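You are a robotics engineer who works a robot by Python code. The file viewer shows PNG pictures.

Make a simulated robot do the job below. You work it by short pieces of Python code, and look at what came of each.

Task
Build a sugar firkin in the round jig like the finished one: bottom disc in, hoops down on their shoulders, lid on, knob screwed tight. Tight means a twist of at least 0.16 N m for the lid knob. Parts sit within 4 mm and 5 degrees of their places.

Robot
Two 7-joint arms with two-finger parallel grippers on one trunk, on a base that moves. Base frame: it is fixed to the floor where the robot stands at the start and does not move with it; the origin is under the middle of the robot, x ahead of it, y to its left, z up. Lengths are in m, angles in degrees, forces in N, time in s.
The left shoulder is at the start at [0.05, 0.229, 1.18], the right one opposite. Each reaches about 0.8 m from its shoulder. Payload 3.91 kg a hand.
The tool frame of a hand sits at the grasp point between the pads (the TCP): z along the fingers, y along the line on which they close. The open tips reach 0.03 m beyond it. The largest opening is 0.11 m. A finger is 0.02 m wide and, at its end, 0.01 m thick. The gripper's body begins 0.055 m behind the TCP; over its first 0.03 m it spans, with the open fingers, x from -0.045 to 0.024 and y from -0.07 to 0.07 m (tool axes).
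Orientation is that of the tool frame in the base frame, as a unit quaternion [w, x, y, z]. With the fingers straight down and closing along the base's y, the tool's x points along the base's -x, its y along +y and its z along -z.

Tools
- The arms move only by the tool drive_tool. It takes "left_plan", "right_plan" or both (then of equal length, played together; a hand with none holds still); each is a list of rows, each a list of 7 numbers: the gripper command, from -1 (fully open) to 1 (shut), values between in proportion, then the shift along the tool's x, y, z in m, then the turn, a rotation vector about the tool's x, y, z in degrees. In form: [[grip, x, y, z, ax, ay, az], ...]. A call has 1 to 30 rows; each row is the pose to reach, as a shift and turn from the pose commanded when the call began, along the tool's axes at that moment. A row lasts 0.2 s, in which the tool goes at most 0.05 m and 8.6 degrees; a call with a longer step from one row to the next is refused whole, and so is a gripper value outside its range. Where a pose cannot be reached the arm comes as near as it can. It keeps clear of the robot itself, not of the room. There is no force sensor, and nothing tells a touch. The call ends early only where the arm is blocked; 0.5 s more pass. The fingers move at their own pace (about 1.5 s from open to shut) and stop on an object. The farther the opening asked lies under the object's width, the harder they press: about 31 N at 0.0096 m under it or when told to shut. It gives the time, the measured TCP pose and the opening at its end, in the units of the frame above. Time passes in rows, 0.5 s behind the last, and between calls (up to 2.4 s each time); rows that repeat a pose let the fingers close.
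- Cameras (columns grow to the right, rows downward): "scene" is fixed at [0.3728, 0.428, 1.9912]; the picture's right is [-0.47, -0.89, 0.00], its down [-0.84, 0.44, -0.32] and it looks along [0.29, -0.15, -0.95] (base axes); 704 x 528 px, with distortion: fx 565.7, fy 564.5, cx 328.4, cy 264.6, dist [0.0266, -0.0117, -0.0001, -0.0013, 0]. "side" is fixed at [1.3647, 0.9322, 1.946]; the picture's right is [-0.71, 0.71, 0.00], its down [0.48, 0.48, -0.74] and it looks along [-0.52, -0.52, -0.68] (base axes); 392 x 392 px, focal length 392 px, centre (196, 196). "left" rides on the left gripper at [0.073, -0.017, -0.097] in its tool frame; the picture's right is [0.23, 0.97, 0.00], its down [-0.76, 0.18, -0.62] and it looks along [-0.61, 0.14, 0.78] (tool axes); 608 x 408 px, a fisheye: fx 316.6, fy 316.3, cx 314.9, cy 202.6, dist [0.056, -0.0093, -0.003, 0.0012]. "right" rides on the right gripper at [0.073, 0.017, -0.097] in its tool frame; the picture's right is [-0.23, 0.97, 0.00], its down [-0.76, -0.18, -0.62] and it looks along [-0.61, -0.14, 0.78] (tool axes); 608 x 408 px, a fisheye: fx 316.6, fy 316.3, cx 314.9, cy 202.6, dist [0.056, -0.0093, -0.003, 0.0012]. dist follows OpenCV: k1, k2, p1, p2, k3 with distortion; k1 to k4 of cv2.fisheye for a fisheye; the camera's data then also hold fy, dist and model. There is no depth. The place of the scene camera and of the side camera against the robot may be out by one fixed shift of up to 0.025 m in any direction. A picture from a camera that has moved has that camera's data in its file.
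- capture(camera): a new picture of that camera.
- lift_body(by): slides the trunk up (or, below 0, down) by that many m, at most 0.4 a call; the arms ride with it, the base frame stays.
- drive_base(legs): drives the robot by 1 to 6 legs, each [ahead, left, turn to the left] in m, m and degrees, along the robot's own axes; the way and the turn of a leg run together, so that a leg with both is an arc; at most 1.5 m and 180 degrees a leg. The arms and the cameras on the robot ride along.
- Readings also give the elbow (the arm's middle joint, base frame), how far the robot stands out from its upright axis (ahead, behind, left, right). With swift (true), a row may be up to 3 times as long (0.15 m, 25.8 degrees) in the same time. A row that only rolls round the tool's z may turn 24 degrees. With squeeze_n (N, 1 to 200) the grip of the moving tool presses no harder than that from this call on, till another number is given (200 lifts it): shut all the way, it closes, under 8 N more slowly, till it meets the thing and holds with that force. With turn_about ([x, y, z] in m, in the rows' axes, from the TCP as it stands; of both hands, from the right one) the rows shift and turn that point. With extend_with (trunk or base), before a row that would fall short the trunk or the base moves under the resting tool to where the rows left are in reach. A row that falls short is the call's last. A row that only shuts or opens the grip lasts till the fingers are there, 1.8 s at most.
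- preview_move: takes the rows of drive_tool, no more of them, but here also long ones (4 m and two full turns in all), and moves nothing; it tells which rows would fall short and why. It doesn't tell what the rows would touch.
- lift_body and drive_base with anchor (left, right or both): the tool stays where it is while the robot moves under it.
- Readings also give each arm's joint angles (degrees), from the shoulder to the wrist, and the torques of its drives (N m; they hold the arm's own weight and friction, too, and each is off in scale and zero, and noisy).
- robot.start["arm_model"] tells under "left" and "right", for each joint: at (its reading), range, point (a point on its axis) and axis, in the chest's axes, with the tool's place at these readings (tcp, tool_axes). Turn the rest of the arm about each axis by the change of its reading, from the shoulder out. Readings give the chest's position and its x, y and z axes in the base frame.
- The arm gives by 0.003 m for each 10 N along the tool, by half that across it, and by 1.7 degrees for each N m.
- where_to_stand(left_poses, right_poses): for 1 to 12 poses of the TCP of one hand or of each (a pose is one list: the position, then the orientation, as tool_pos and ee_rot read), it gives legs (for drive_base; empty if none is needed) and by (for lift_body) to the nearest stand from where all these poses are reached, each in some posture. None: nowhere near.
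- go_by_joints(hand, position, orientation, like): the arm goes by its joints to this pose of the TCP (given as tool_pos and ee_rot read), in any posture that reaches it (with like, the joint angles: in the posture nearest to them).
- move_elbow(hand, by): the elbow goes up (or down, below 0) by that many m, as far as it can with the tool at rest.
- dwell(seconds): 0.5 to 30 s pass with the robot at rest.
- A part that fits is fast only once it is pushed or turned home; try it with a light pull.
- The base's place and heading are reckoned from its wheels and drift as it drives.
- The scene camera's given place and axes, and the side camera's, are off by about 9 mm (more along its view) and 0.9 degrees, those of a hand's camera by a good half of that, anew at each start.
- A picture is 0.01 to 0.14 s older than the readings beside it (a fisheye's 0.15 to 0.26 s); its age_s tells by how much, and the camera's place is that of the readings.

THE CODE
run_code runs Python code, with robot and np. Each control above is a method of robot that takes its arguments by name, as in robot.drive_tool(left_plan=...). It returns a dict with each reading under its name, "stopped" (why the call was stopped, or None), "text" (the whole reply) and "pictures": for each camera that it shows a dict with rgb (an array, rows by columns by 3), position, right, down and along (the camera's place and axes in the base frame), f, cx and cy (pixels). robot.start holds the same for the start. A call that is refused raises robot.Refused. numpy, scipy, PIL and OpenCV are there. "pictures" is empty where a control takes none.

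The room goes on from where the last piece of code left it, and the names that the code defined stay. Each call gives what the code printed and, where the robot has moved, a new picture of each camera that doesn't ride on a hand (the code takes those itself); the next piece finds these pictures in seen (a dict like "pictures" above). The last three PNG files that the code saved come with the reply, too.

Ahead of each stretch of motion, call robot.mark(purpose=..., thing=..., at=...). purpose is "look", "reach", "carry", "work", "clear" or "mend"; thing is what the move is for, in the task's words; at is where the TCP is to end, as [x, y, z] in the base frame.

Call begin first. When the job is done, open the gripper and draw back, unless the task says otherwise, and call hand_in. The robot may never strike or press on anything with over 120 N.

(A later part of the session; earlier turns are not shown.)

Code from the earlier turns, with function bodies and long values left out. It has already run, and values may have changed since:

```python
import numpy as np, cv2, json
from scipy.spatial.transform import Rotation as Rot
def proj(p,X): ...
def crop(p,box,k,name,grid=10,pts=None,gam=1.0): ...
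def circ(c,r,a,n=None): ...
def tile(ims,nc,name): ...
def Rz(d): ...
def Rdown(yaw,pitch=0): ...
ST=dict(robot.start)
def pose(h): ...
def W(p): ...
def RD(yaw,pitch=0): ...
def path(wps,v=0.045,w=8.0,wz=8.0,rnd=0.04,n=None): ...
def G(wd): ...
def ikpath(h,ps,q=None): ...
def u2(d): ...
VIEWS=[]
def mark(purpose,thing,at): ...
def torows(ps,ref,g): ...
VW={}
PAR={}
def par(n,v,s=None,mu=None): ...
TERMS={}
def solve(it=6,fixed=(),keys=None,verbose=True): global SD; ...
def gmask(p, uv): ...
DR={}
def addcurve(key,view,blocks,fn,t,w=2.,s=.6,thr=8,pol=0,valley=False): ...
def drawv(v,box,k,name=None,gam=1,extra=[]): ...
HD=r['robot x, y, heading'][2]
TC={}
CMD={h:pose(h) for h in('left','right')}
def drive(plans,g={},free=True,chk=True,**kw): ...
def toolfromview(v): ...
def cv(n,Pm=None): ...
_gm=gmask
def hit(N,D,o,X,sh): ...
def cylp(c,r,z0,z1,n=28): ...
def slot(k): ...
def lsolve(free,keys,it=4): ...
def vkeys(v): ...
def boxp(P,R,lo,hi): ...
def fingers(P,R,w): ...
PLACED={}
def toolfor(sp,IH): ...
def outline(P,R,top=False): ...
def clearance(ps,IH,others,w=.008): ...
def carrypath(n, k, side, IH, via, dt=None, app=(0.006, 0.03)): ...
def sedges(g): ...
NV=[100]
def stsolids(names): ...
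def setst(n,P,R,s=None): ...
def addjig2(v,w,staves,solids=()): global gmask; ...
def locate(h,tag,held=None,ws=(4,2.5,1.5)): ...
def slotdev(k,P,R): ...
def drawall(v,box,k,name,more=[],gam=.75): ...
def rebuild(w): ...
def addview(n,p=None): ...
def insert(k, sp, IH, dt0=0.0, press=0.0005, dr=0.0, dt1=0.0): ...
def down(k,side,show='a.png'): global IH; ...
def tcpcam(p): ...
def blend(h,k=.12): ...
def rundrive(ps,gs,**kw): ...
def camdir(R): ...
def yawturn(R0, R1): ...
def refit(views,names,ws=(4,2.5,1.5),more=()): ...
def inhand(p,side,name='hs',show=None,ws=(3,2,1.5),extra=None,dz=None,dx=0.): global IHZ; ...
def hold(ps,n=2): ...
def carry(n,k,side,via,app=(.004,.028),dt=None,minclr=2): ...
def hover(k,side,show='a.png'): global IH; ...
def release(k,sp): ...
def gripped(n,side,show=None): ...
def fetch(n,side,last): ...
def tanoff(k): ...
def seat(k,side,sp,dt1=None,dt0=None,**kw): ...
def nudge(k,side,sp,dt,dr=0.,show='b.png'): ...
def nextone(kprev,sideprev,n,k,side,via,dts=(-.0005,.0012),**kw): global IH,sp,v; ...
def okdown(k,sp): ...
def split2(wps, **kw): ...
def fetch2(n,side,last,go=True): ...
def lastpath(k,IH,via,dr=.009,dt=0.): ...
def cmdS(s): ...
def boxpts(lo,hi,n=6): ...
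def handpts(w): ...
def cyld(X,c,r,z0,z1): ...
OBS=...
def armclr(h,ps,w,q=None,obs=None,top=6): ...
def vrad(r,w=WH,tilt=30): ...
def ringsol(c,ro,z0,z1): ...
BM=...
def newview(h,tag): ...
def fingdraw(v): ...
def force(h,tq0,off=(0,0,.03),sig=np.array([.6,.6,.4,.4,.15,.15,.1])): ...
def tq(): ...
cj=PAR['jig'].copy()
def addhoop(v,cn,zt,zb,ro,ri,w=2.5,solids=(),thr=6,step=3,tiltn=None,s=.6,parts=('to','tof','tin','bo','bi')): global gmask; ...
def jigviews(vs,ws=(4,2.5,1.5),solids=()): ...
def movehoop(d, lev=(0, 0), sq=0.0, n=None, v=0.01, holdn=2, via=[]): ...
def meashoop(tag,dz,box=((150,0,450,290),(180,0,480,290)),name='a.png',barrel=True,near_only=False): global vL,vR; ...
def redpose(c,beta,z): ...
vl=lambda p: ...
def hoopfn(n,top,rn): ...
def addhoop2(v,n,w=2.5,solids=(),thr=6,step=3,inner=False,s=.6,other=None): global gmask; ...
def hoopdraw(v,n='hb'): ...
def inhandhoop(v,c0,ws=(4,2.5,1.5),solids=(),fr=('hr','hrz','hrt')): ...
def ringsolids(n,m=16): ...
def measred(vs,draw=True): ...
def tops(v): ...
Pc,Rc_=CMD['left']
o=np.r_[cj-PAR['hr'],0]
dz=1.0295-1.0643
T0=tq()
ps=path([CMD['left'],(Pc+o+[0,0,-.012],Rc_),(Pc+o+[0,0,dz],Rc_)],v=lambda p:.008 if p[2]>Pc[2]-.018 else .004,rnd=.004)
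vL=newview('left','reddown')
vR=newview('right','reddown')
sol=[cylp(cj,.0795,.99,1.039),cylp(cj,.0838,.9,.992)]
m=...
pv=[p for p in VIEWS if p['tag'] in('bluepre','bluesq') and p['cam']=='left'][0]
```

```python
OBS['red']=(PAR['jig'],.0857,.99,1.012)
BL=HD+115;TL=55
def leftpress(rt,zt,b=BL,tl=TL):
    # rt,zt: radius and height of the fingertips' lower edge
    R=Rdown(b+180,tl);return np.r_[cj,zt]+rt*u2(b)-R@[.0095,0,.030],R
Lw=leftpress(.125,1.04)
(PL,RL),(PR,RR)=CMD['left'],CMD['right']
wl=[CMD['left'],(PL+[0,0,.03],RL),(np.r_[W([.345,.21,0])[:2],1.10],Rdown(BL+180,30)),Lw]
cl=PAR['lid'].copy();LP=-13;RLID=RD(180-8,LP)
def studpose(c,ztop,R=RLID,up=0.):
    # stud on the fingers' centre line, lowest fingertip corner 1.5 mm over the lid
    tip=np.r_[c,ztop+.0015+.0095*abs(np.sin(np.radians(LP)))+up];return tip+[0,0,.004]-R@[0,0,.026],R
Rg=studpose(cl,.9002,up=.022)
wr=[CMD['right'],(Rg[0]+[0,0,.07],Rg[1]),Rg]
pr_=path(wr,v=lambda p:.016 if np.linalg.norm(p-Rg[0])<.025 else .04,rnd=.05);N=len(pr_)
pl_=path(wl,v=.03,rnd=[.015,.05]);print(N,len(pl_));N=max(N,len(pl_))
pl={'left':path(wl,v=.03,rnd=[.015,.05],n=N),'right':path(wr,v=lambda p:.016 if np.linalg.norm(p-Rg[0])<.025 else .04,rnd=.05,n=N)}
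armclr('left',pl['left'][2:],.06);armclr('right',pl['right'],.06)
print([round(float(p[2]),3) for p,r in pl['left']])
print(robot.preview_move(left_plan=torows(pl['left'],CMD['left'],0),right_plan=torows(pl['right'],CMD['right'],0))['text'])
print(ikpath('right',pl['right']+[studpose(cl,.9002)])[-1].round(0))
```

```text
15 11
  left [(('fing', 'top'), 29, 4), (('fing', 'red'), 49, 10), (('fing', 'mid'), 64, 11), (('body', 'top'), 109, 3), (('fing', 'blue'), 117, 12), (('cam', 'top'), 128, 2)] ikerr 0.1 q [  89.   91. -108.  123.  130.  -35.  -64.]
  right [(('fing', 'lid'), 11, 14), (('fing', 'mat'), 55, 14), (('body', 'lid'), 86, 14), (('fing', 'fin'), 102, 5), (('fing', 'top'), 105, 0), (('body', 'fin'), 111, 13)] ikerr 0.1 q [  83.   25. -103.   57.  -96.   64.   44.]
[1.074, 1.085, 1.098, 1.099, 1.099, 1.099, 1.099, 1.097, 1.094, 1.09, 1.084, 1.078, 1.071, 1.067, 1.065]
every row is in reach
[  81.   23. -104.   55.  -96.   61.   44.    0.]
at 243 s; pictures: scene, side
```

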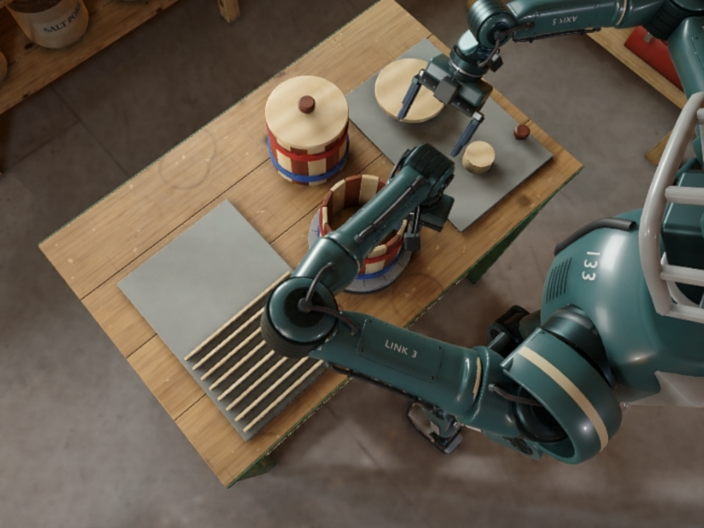

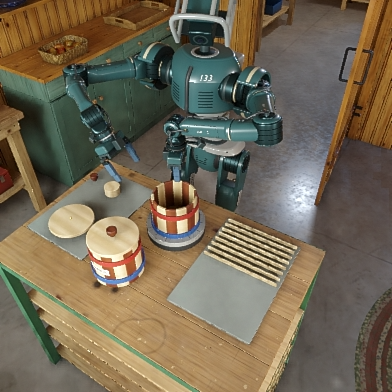

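```python
mark('reach','lid',Rg[0])
drive({h:hold(ps) for h,ps in pl.items()},{'left':[G(.02)]*3+[G(.06)]*(N-1),'right':G(.026)})
vL=newview('left','lidpre');vR=newview('right','lidpre')
tile([crop(VW[vL],(130,0,530,320),2.3,None,grid=20,gam=.7),crop(VW[vR],(120,0,520,320),2.3,None,grid=20,gam=.8)],2,'a.png')
```

```text
t 246.1 left n17 stop None dP [ 1.2 -2.   0.3] dR [ 0.27 -0.02 -0.19] w 0.0598 q [87, 91, -106, 122, 129, -34, -64] chest 1.2667
t 246.1 right n17 stop None dP [-0.4  0.8 -1. ] dR [ 0.07  0.01 -0.17] w 0.0264 q [83, 24, -103, 57, -96, 64, 44] chest 1.2667
at 246 s; pictures: scene, side, a.png
```

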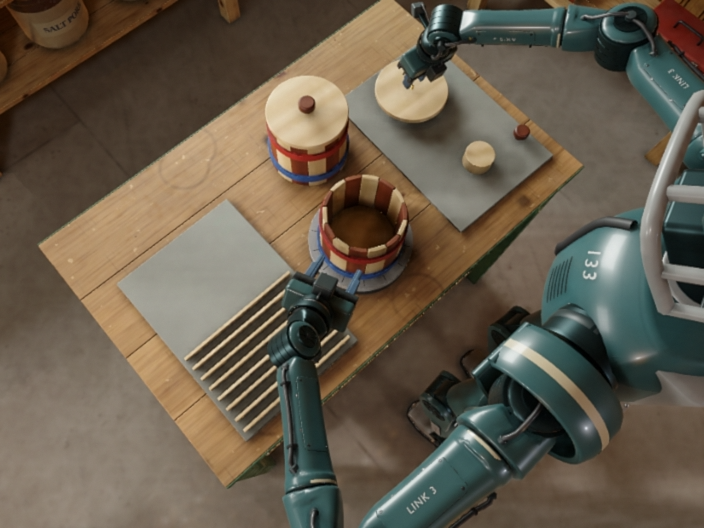

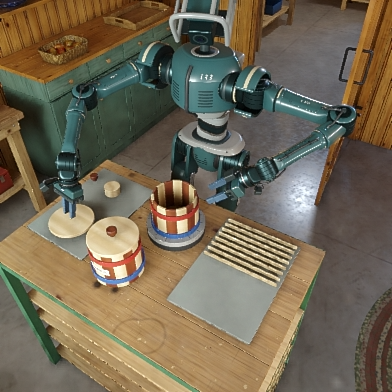

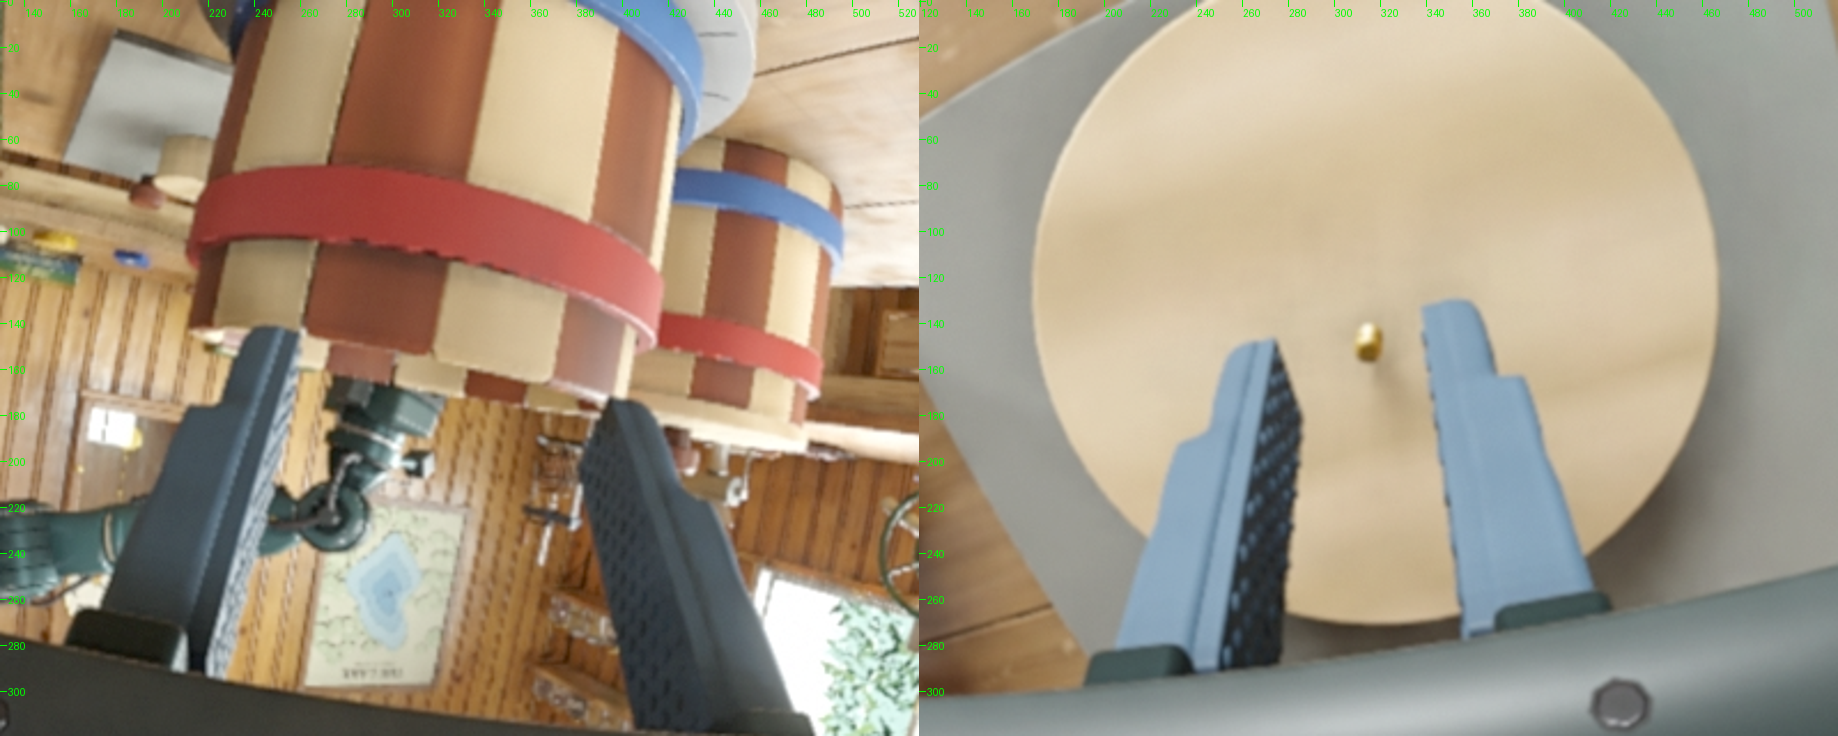

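```python
def adddisc(v,n,w=2.5,solids=(),thr=6,step=3,s=.6,inner=False):
    global gmask
    o=cv(v)['position'];sol=list(solids)
    if VW[v]['cam'] in TC: sol+=fingers(*toolfromview(v),VW[v].get('w',.11))
    m=0;gmask=lambda p,uv:(uv[:,0]>3)&(uv[:,1]>3)&(uv[:,0]<p['rgb'].shape[1]-4)&(uv[:,1]<np.interp(uv[:,0],*BM[p['cam']]))
    T=np.arange(0,360,step).astype(float);N=np.c_[np.cos(np.radians(T)),np.sin(np.radians(T))]
    X=hoopfn(n,True,'ro')(PAR,T);d=o-X;fo=(d[:,:2]*N).sum(1)/np.linalg.norm(d,axis=1)
    above=o[2]>PAR[n+'z'][0];below=o[2]<PAR[n+'z'][0]-PAR[n+'h'][0]
    try:
        for key,fn,k in[('to',hoopfn(n,True,'ro'),((fo<-.03)|(inner&(fo>.15))) if above else fo>.1),('bo',hoopfn(n,False,'ro'),(fo<-.03) if below else fo>.1)]:
            t=T[k];X=fn(PAR,t);h=np.zeros(len(t),bool)
            for Nn,D in sol: h|=hit(Nn,D,o,X,-.001)
            t=t[~h]
            if len(t)>2: m+=addcurve(n+key,v,[n,n+'z',n+'h',n+'ro',n+'t'],fn,t,w,thr=thr,s=s)
            else: TERMS.pop(('c',n+key,v),None);DR.pop((n+key,v),None)
    finally: gmask=_gm
    return m
def discdraw(v,n):
    t=np.arange(0,360,4.);return (proj(cv(v),np.concatenate([hoopfn(n,a_,'ro')(PAR,t) for a_ in(True,False)])),(255,0,255))
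par('ld',cl,[.004,.004]);par('ldz',[.9002],[.001]);par('ldh',[.0102],[.0003]);par('ldro',[.0822],[.0005]);par('ldt',[0,0],[.001,.001])
for w in(7,4,2,1.5): m=adddisc(vR,'ld',w);lsolve(['ld','ldz','ldro','ldt']+(['v_'+vR] if w<3 else []),vkeys(vR))
r_=np.concatenate([TERMS[k][2](cv(vR),PAR) for k in vkeys(vR)]);print(m,np.median(abs(r_)),PAR['ld'],PAR['ldz'],PAR['ldro'],(PAR['v_'+vR]*1e3).round(1))
P,R=toolfromview(vR);print('view-cmd',((P-CMD['right'][0])*1e3).round(1));print('lid centre in tool',R.T@(np.r_[PAR['ld'],PAR['ldz']]-P))
t=np.arange(0,360,20.);z=PAR['ldz'][0]
sd_=[(proj(cv(vR),circ([*PAR['ld'],z],.003,t)),(255,0,255)),(proj(cv(vR),circ([*PAR['ld'],z+.012],.003,t)),(0,0,255))]
tile([drawv(vR,(150,0,490,290),2.7,gam=1,extra=[discdraw(vR,'ld')]),drawv(vR,(295,125,335,170),18,gam=1,extra=sd_)],2,'a.png')
```

```text
76 0.24824874893632176 [ 0.9787 -0.1218] [0.9003] [0.0822] [-0.1 -0.1  0.1  0.9  1.1  0.5]
view-cmd [ 0.4  0.1 -0.7]
lid centre in tool [-0.0072  0.001   0.0538]
at 246 s; pictures: a.png
```

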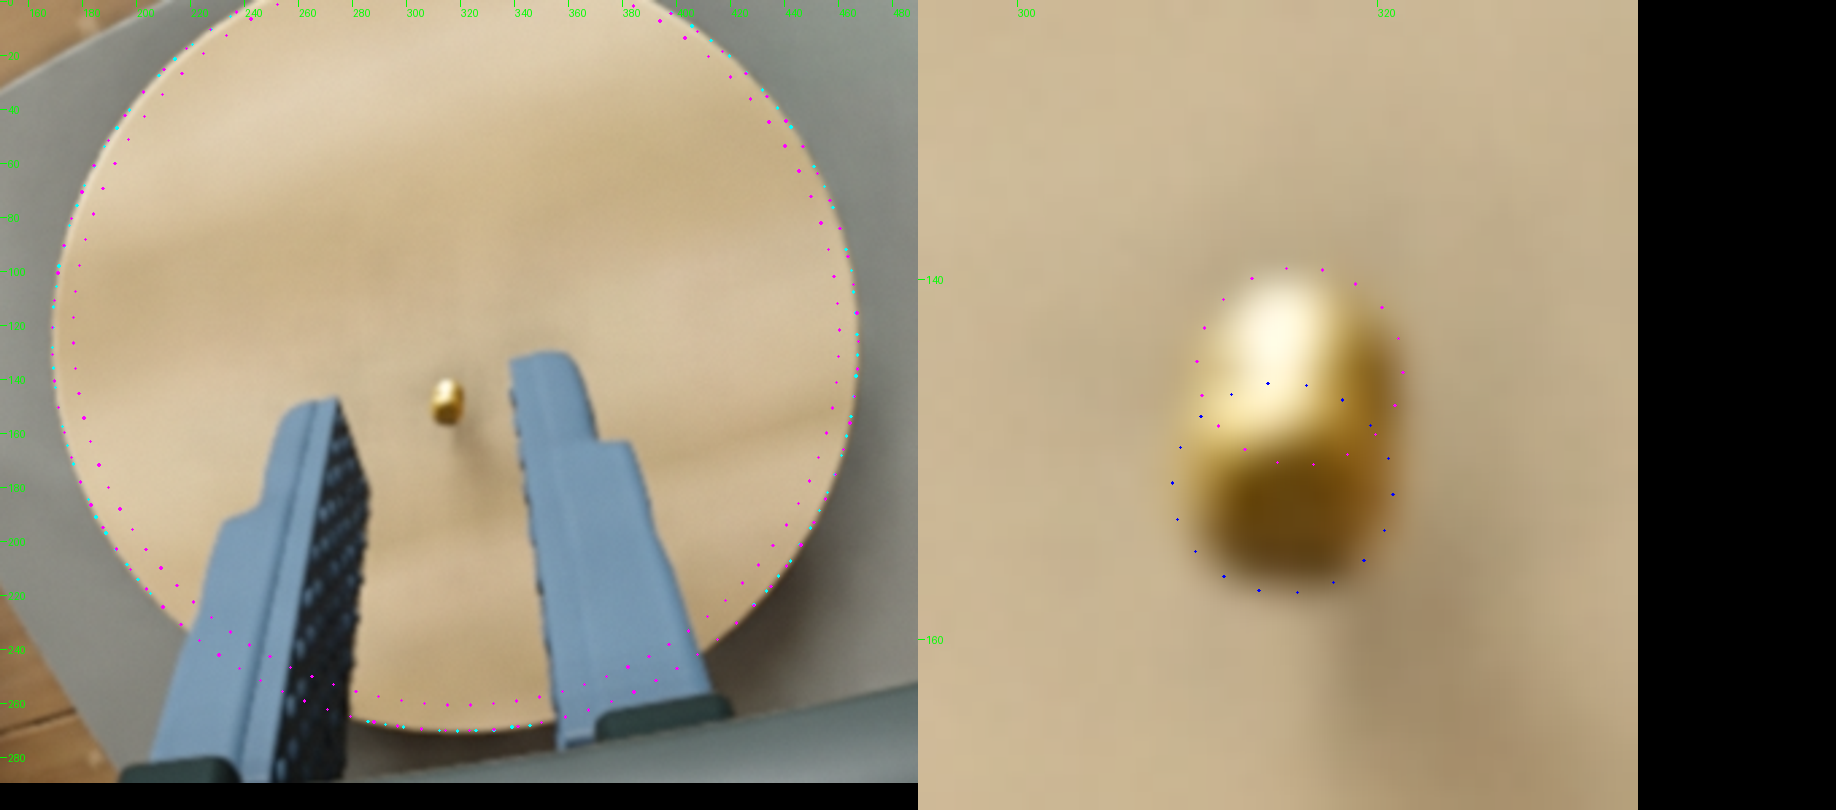

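```python
Pc,Rc_=CMD['right'];Pg=Pc+Rc_@[-.0032,.001,.0213]
mark('reach','lid',Pg)
ps=path([CMD['right'],(Pg,Rc_)],v=.008)
drive({'right':ps+[ps[-1]]*2},{'right':[G(.026)]*(len(ps)+1)+[1]},free=False)
def inhandlid(v,c0,ws=(4,2.5,1.5),solids=()):
    P,R=toolfromview(v);C=P+R@c0
    par('ld',C[:2],[.003,.003]);par('ldz',[C[2]],[.003]);par('ldt',[0,0],[.05,.05])
    for w in ws: m=adddisc(v,'ld',w,solids);lsolve(['ld','ldz','ldt'],[k for k in vkeys(v) if k[1][:2]=='ld'])
    C=np.r_[PAR['ld'],PAR['ldz']];nrm=np.r_[-PAR['ldt'],1];r_=np.concatenate([TERMS[k][2](cv(v),PAR) for k in vkeys(v) if k[1][:2]=='ld'])
    print('  lid pts',m,'med',np.median(abs(r_)).round(2),'in tool',(R.T@(C-P)).round(4),'normal in tool (deg)',np.degrees(np.arcsin((R.T@nrm)[:2])).round(2),'sd',np.degrees(SD['ldt']).round(2))
    return R.T@(C-P),R.T@nrm
vR=newview('right','lidgrip');LC,LN=inhandlid(vR,np.array([-.004,0,.0325]))
drawv(vR,(120,0,520,310),3,'a.png',gam=1,extra=[discdraw(vR,'ld')])
```

```text
t 247.9 right n6 stop None dP [ 0.1  0.8 -0.1] dR [0.02 0.12 0.2 ] w 0.0049 q [80, 23, -103, 54, -97, 62, 43] chest 1.2667
  lid pts 72 med 0.18 in tool [-0.0029  0.0006  0.0322] normal in tool (deg) [13.21  0.48] sd [0.41 0.22]
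at 248 s; pictures: scene, side, a.png
```

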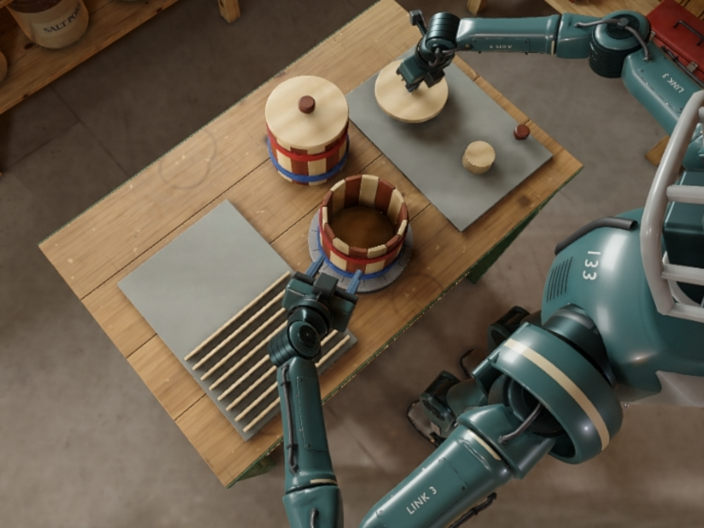

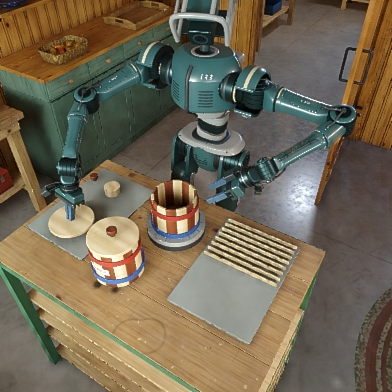

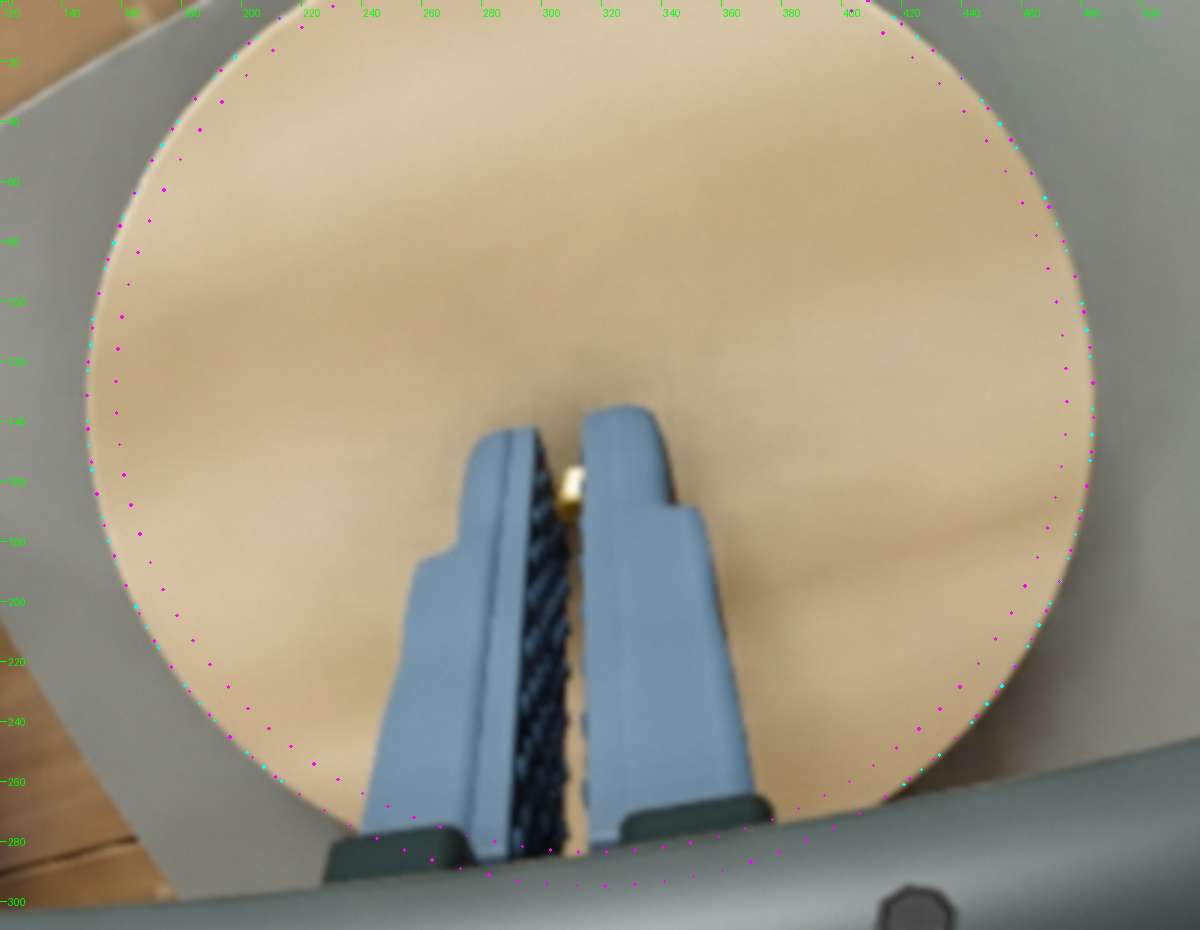

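```python
Pc,Rc_=CMD['right'];C0=Pc+Rc_@LC;DY=48;ZLID=1.037+.0102
def lidtool(C,dy): R=Rz(dy)@Rc_;return np.array(C)-R@LC,R
zc=ZLID+.030
wr=[CMD['right'],lidtool(C0+[0,0,.07],0),lidtool(np.r_[W([.535,-.115,0])[:2],zc],DY*.4),lidtool(np.r_[cj,zc],DY),lidtool(np.r_[cj,ZLID+.022],DY)]
ps=path(wr,v=lambda p:.012 if p[2]<Pc[2]+.015 else .015 if np.linalg.norm(p[:2]-wr[-1][0][:2])<.02 else .03,w=5,wz=5,rnd=[.04,.06,.008]);print(len(ps))
for p,r in ps:
    X=circ(p+r@LC-[0,0,.017],.0825,np.arange(0,360,5));print(int(1e3*min(cyld(X,*OBS[o]).min() for o in('top','mid','fin','fknob'))),end=' ')
armclr('right',ps,.006,obs={k:OBS[k] for k in('top','fin','fknob')})
mark('carry','lid',lidtool(np.r_[cj,ZLID],DY)[0])
drive({'right':hold(ps)},{'right':1},free=False)
vL=newview('left','lidhov');vR=newview('right','lidhov')
tile([crop(VW[vL],(170,0,470,300),3,None,grid=20,gam=.7),crop(VW[vR],(100,0,540,320),2.1,None,grid=20,gam=.8)],2,'a.png')
LC,LN=inhandlid(vR,LC)
```

```text
21
100 100 100 98 90 81 73 67 64 62 60 44 23 22 22 22 22 22 22 18 14   right [(('fing', 'top'), 31, 20), (('body', 'top'), 106, 20), (('body', 'fin'), 111, 0), (('fing', 'fin'), 120, 13), (('back', 'fin'), 122, 0), (('back', 'top'), 134, 20)] ikerr 0.1 q [ 97.  -2. -95.  82. -91.  77.  45.]
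t 252.6 right n23 stop None dP [-1.2 -1.3 -0.9] dR [ 0.04  0.17 -0.12] w 0.0049 q [98, -2, -96, 83, -90, 76, 46] chest 1.2641
  lid pts 70 med 0.2 in tool [-0.0034  0.0007  0.0319] normal in tool (deg) [12.42  0.15] sd [0.32 0.35]
at 253 s; pictures: scene, side, a.png
```

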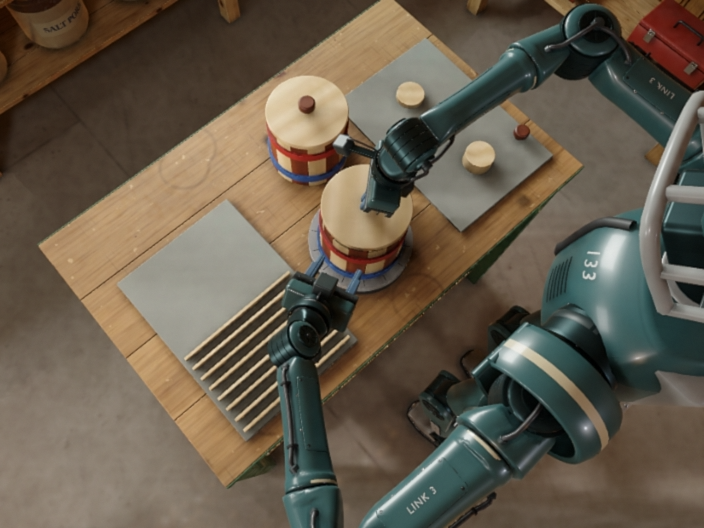

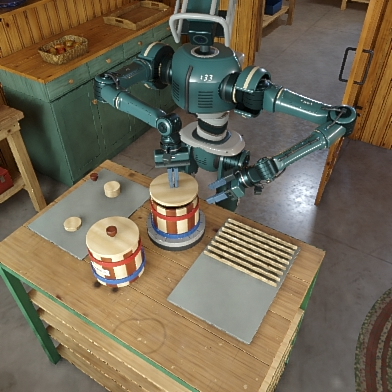

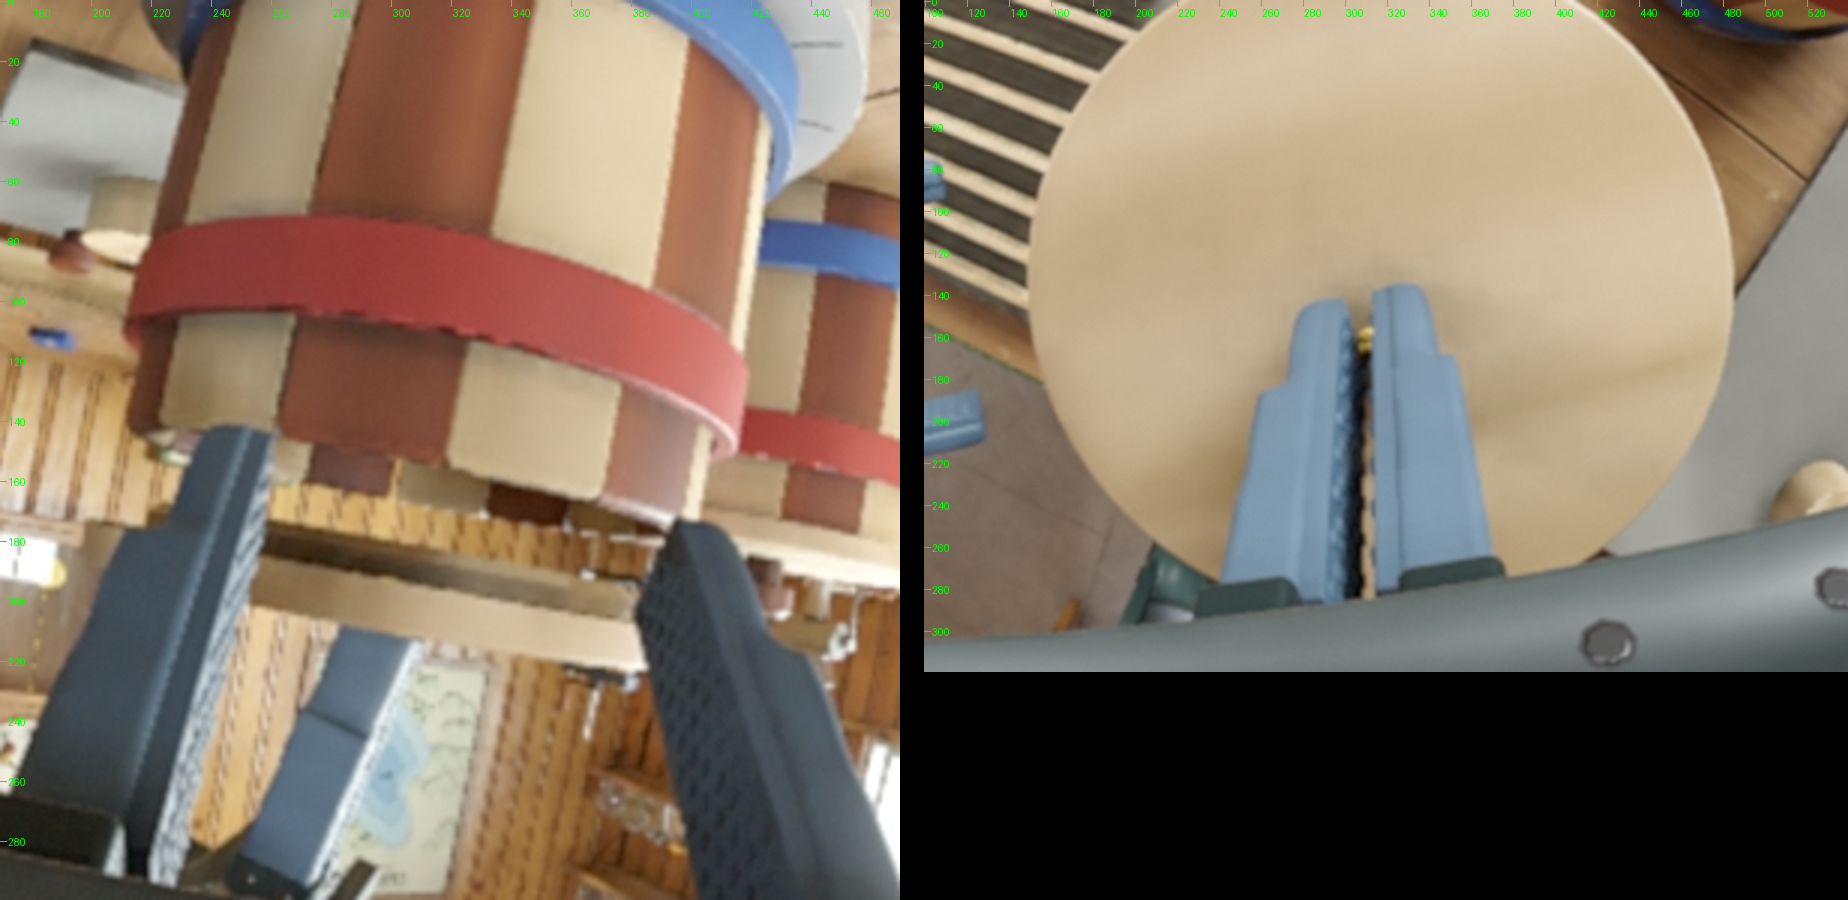

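```python
def fixview(cam,tag):
    p=dict(robot.capture(camera=cam)['pictures'][cam]);p['cam']=cam;p['tag']=tag;NV[0]+=1;v='S%d'%NV[0];addview(v,p)
    par('v_'+v,np.zeros(6),[.001]*3+[.0005]*3);return v
vS=fixview('scene','lidhov');vD=fixview('side','lidhov')
print([ (k,VW[k].get('epoch')) for k in VW if VW[k]['cam'] in('scene','side')])
par('hr',cj,[.0005,.0005]);par('hrz',[1.0115],[.0005]);par('hrt',[0,0],[.002,.002])
par('hb',cj,[.0005,.0005]);par('hbz',[.9278],[.0005]);par('hbt',[0,0],[.002,.002])
tile([crop(VW[vS],(295,150,425,300),6.2,None,pts=[discdraw(vS,'ld'),hoopdraw(vS,'hr'),(proj(cv(vS),circ([*cj,.9047],.108,np.arange(0,360,5.))),(0,255,255))]),crop(VW[vD],(135,165,215,260),9.8,None,pts=[discdraw(vD,'ld'),hoopdraw(vD,'hr'),(proj(cv(vD),circ([*cj,.9047],.108,np.arange(0,360,5.))),(0,255,255))])],2,'a.png')
crop(VW[vL],(185,120,470,245),6.5,'b.png',pts=[discdraw(vL,'ld'),hoopdraw(vL,'hr')],gam=.75)
print('lid by right hand',((PAR['ld']-cj)*1e3).round(1),PAR['ldz'],np.degrees(PAR['ldt']))
```

```text
[('scene0', None), ('side0', None), ('S205', None), ('S206', None)]
lid by right hand [-0.9 -1.7] [1.0688] [0.0527 0.5881]
at 253 s; pictures: a.png, b.png
```

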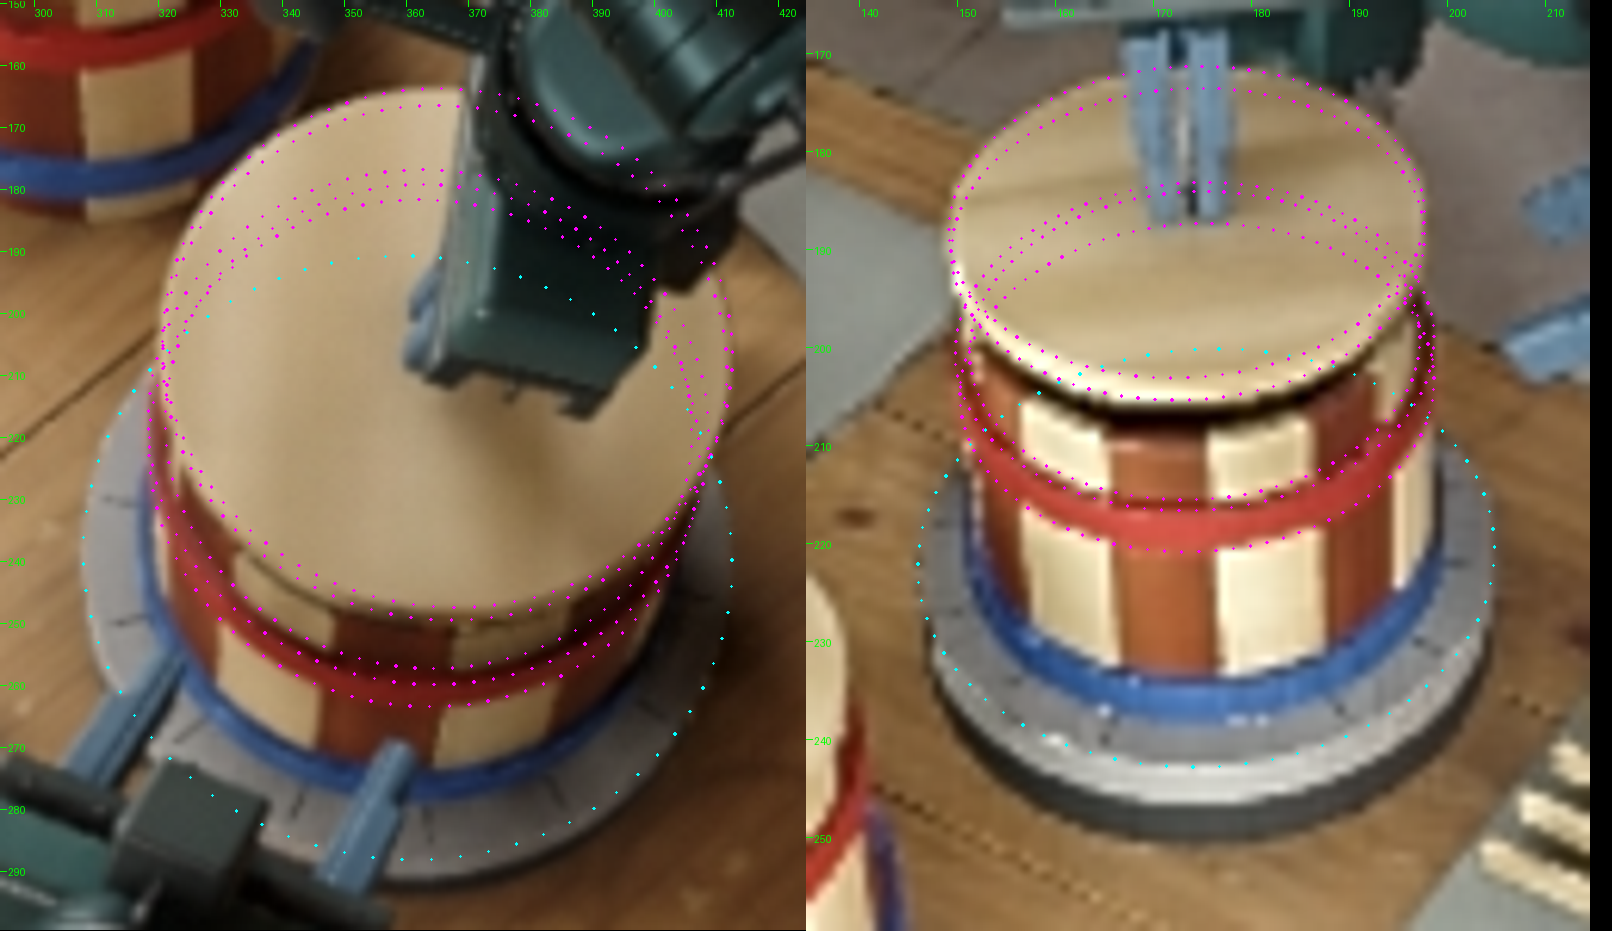

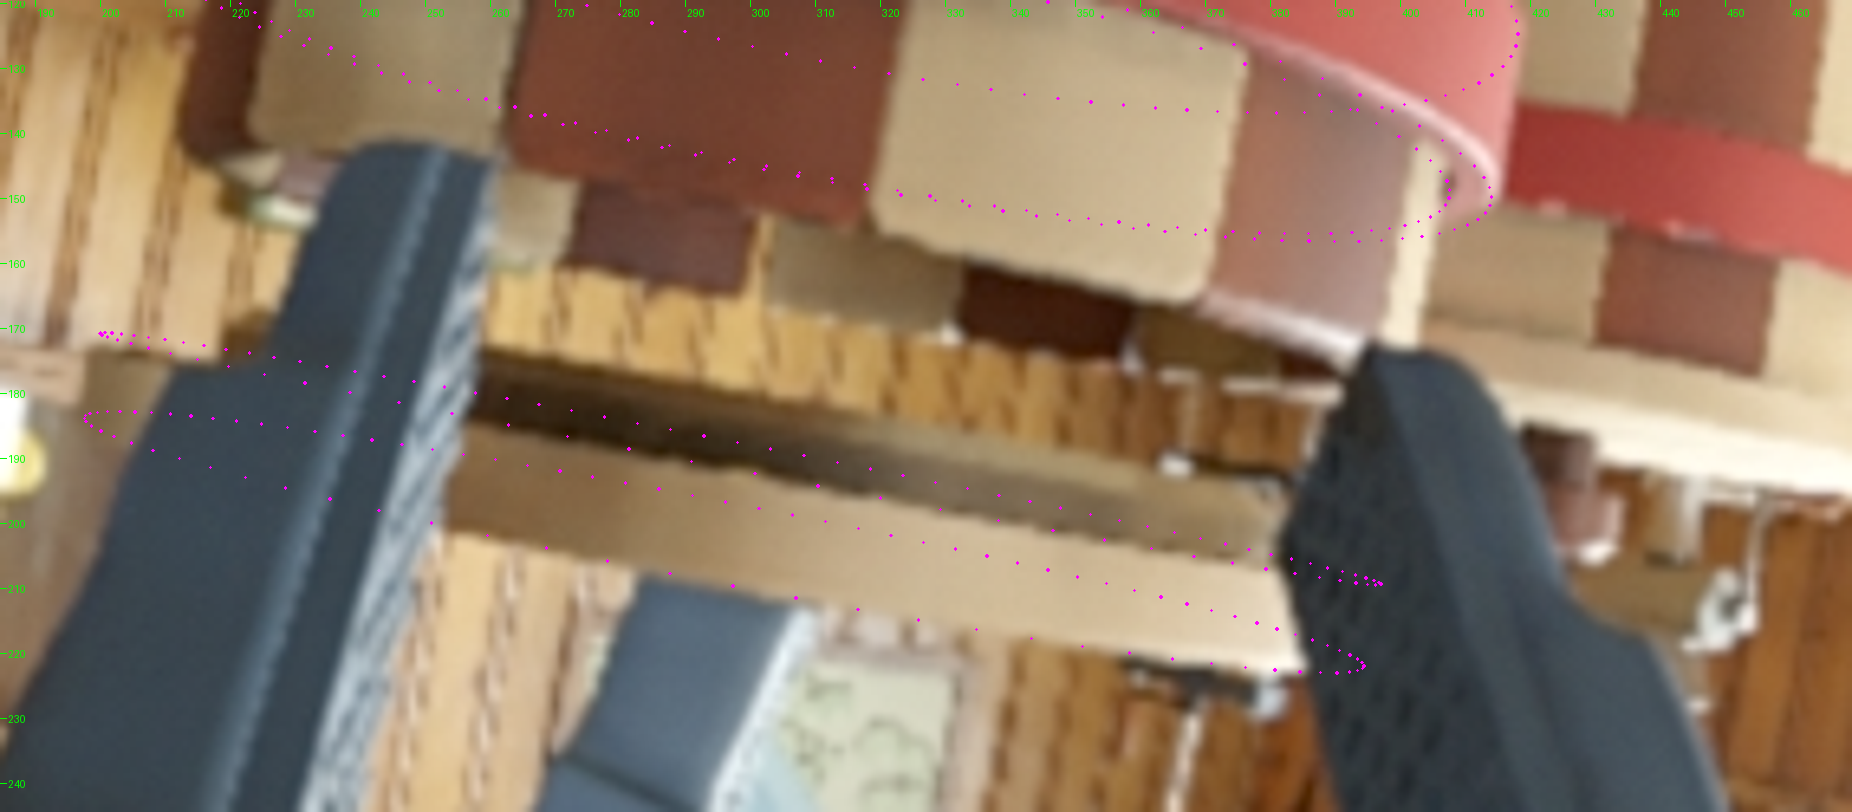

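```python
def measlid(vL,vR,vS,vD,extra_sol=()):
    lsol=[cylp(PAR['ld'],.084,PAR['ldz'][0]-.02,PAR['ldz'][0]+.001)]
    PL_,RL_=pose('left');PR_,RR_=pose('right')
    def handsol(P,R,w): return fingers(P,R,w)+[boxp(P,R,np.array([-.055,-.08,-.26]),np.array([.055,.08,-.05])),boxp(P,R,np.array([0,-.045,-.13]),np.array([.1,.045,-.07]))]
    hs={'left':handsol(PL_,RL_,ST['left_width']),'right':handsol(PR_,RR_,ST['right_width'])}
    sol=[cylp(cj,.0795,.99,1.039),cylp(cj,.0838,.9,.992)];vs=[x for x in(vL,vR,vS,vD) if x]
    for w in(2.5,1.5,1.2):
        ms=[]
        for x in vs:
            cam=VW[x]['cam'];oth=[s for h in hs if h!=cam for s in hs[h]]+list(extra_sol)
            ww=w if cam in TC else w*.7
            m=adddisc(x,'ld',ww,oth+(sol if cam=='left' and False else []))
            if cam!='right':
                m2=addjig2(x,ww,list(PLACED.values()),lsol+oth+[cylp(cj,.091,.905,.930),cylp(cj,.087,.99,1.013)])
                m3=addhoop2(x,'hr',ww,sol+lsol+oth,step=4)+addhoop2(x,'hb',ww,sol+lsol+oth+[cylp(cj,.087,.99,1.013)],step=4);ms.append((m,m2,m3))
            else: ms.append(m)
        lsolve(['ld','ldz','ldt','hr','hrz','hb','hbz']+['v_'+x for x in vs],sum([vkeys(x) for x in vs],[]))
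    print('  ',ms);print('   lid off',((PAR['ld']-cj)*1e3).round(1),'top',PAR['ldz'].round(4),'tilt',np.degrees(PAR['ldt']).round(2),'sd',(SD['ld']*1e3).round(2),'red',((PAR['hr']-cj)*1e3).round(1),PAR['hrz'].round(4),'blue',PAR['hbz'].round(4))
    print('  ',[(PAR['v_'+x]*1e3).round(1) for x in vs])
par('ld',PAR['ld'],[.003,.003]);par('ldz',PAR['ldz'],[.003]);par('ldt',PAR['ldt'],[.03,.03])
measlid(vL,vR,vS,vD)
tile([drawv(vS,(295,150,425,300),6.2),drawv(vL,(185,0,470,245),3.3,gam=.75)],2,'a.png')
```

```text
[(24, 25, 45), 68, (21, 44, 31), (90, 89, 78)]
   lid off [-0.9 -0.8] top [1.0684] tilt [-0.29  0.6 ] sd [0.37 0.3 ] red [ 0.1 -0. ] [1.0104] blue [0.9274]
   [array([-0.2, -0.7,  0.6, -1.9, -0.2,  1.7]), array([-0.6, -0.6,  0.2, -0.2, -0.8, -0.3]), array([ 0.1, -0.2,  0.5,  0. ,  0. ,  0. ]), array([ 0.2,  0. ,  0.3, -0. ,  0.1,  0. ])]
at 253 s; pictures: a.png
```

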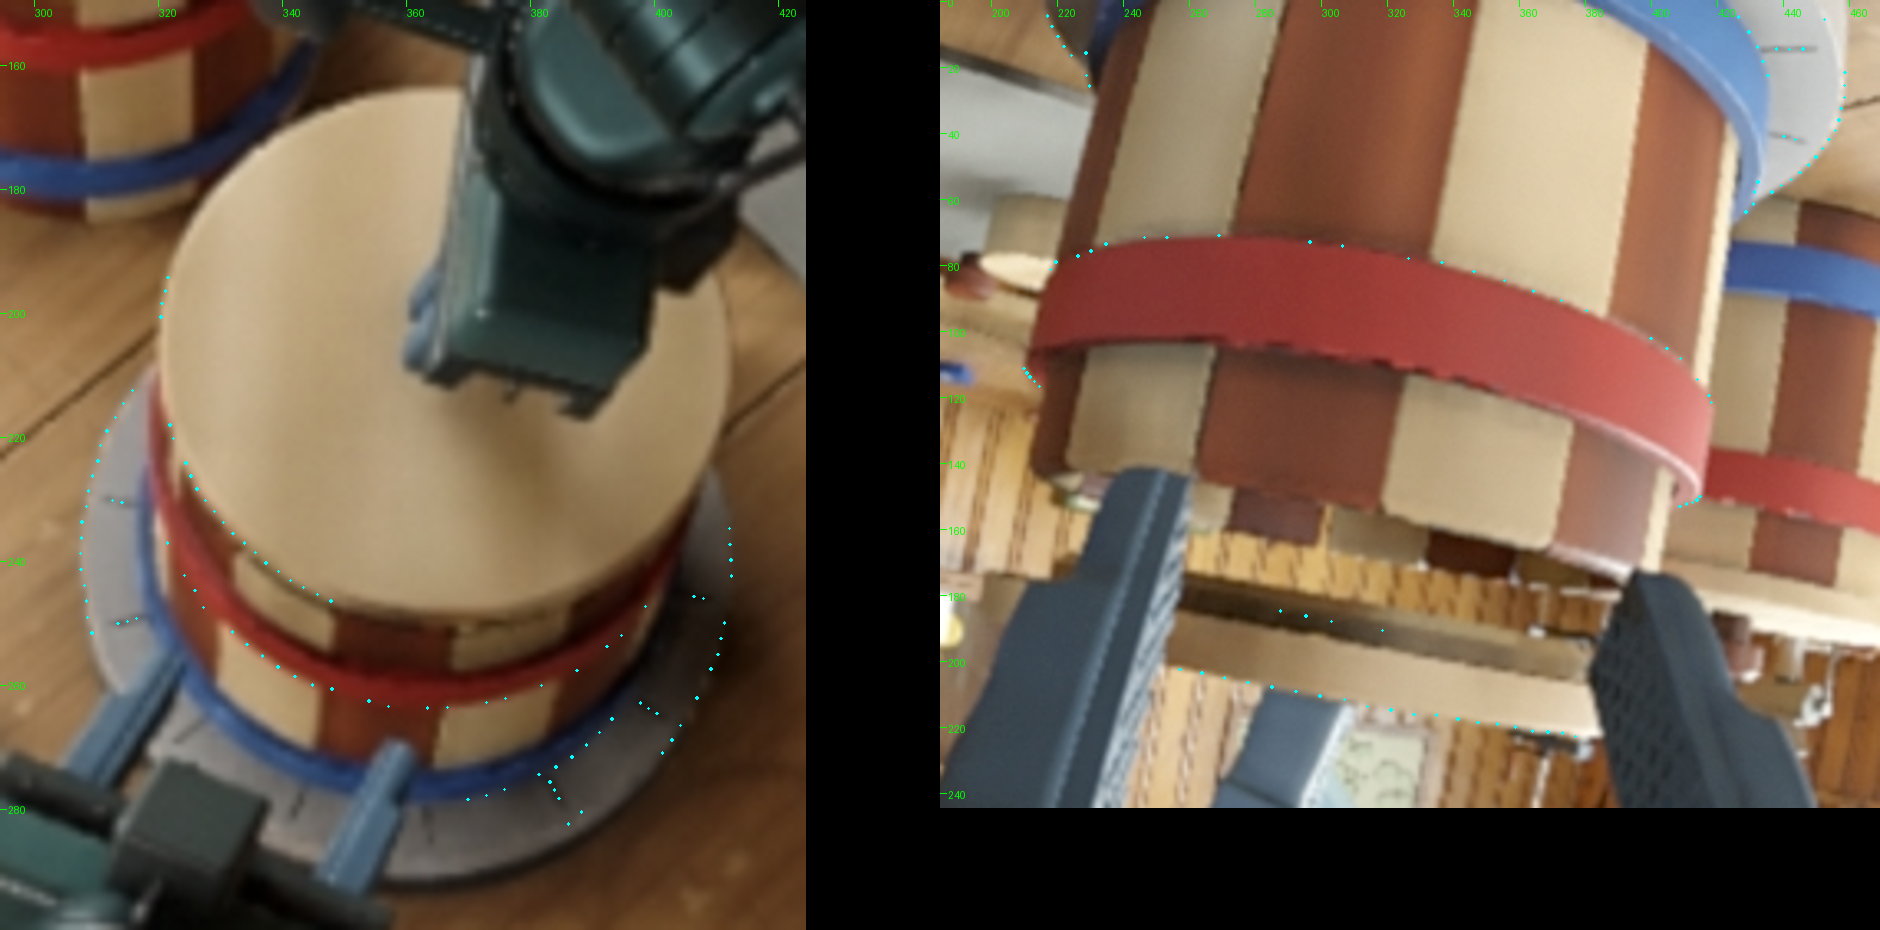

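```python
Pc,Rc2=CMD['right'];o=np.r_[cj-PAR['ld'],0];lev=-PAR['ldt']*.6;M=Rot.from_rotvec([lev[1],-lev[0],0]).as_matrix()
C=Pc+Rc2@LC;R1=M@Rc2;dz=1.0467-1.0684;T0=tq()
f=lambda d:(C+o+[0,0,d]-R1@LC,R1)
ps=path([CMD['right'],f(-.007),f(dz-.0022)],v=lambda p:.006 if p[2]>Pc[2]-.009 else .0035,rnd=.003)
drive({'right':hold(ps,1)},{'right':1},free=False);print(force('right',T0['right'])[0].round(1))
vL=newview('left','liddown');vR=newview('right','liddown');vS=fixview('scene','liddown');vD=fixview('side','liddown')
par('ld',cj,[.003,.003]);par('ldz',[1.0467],[.003]);par('ldt',[0,0],[.03,.03])
measlid(vL,vR,vS,vD)
tile([drawv(vD,(135,165,215,260),9),drawv(vL,(185,50,470,245),3.3,gam=.75,extra=[discdraw(vL,'ld')])],2,'a.png')
```

```text
t 254.5 right n9 stop None dP [-0.6 -0.7 -0.1] dR [ 0.1  -0.08 -0.13] w 0.0049 q [96, -3, -98, 82, -92, 74, 46] chest 1.2641
[ 0.2  1.1 -2. ]
   [(48, 25, 41), 70, (17, 44, 24), (78, 87, 67)]
   lid off [1.1 0.5] top [1.0465] tilt [0.36 0.19] sd [0.34 0.33] red [ 0.2 -0.1] [1.0105] blue [0.9274]
   [array([-0.1, -0.5,  0.8, -0.7,  0.2,  0.9]), array([-0.3, -0.6, -1.2,  0.1,  0.5,  0.3]), array([0.2, 0. , 0.4, 0.1, 0. , 0. ]), array([ 0. , -0.1,  0.2,  0. ,  0. , -0. ])]
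at 255 s; pictures: scene, side, a.png
```

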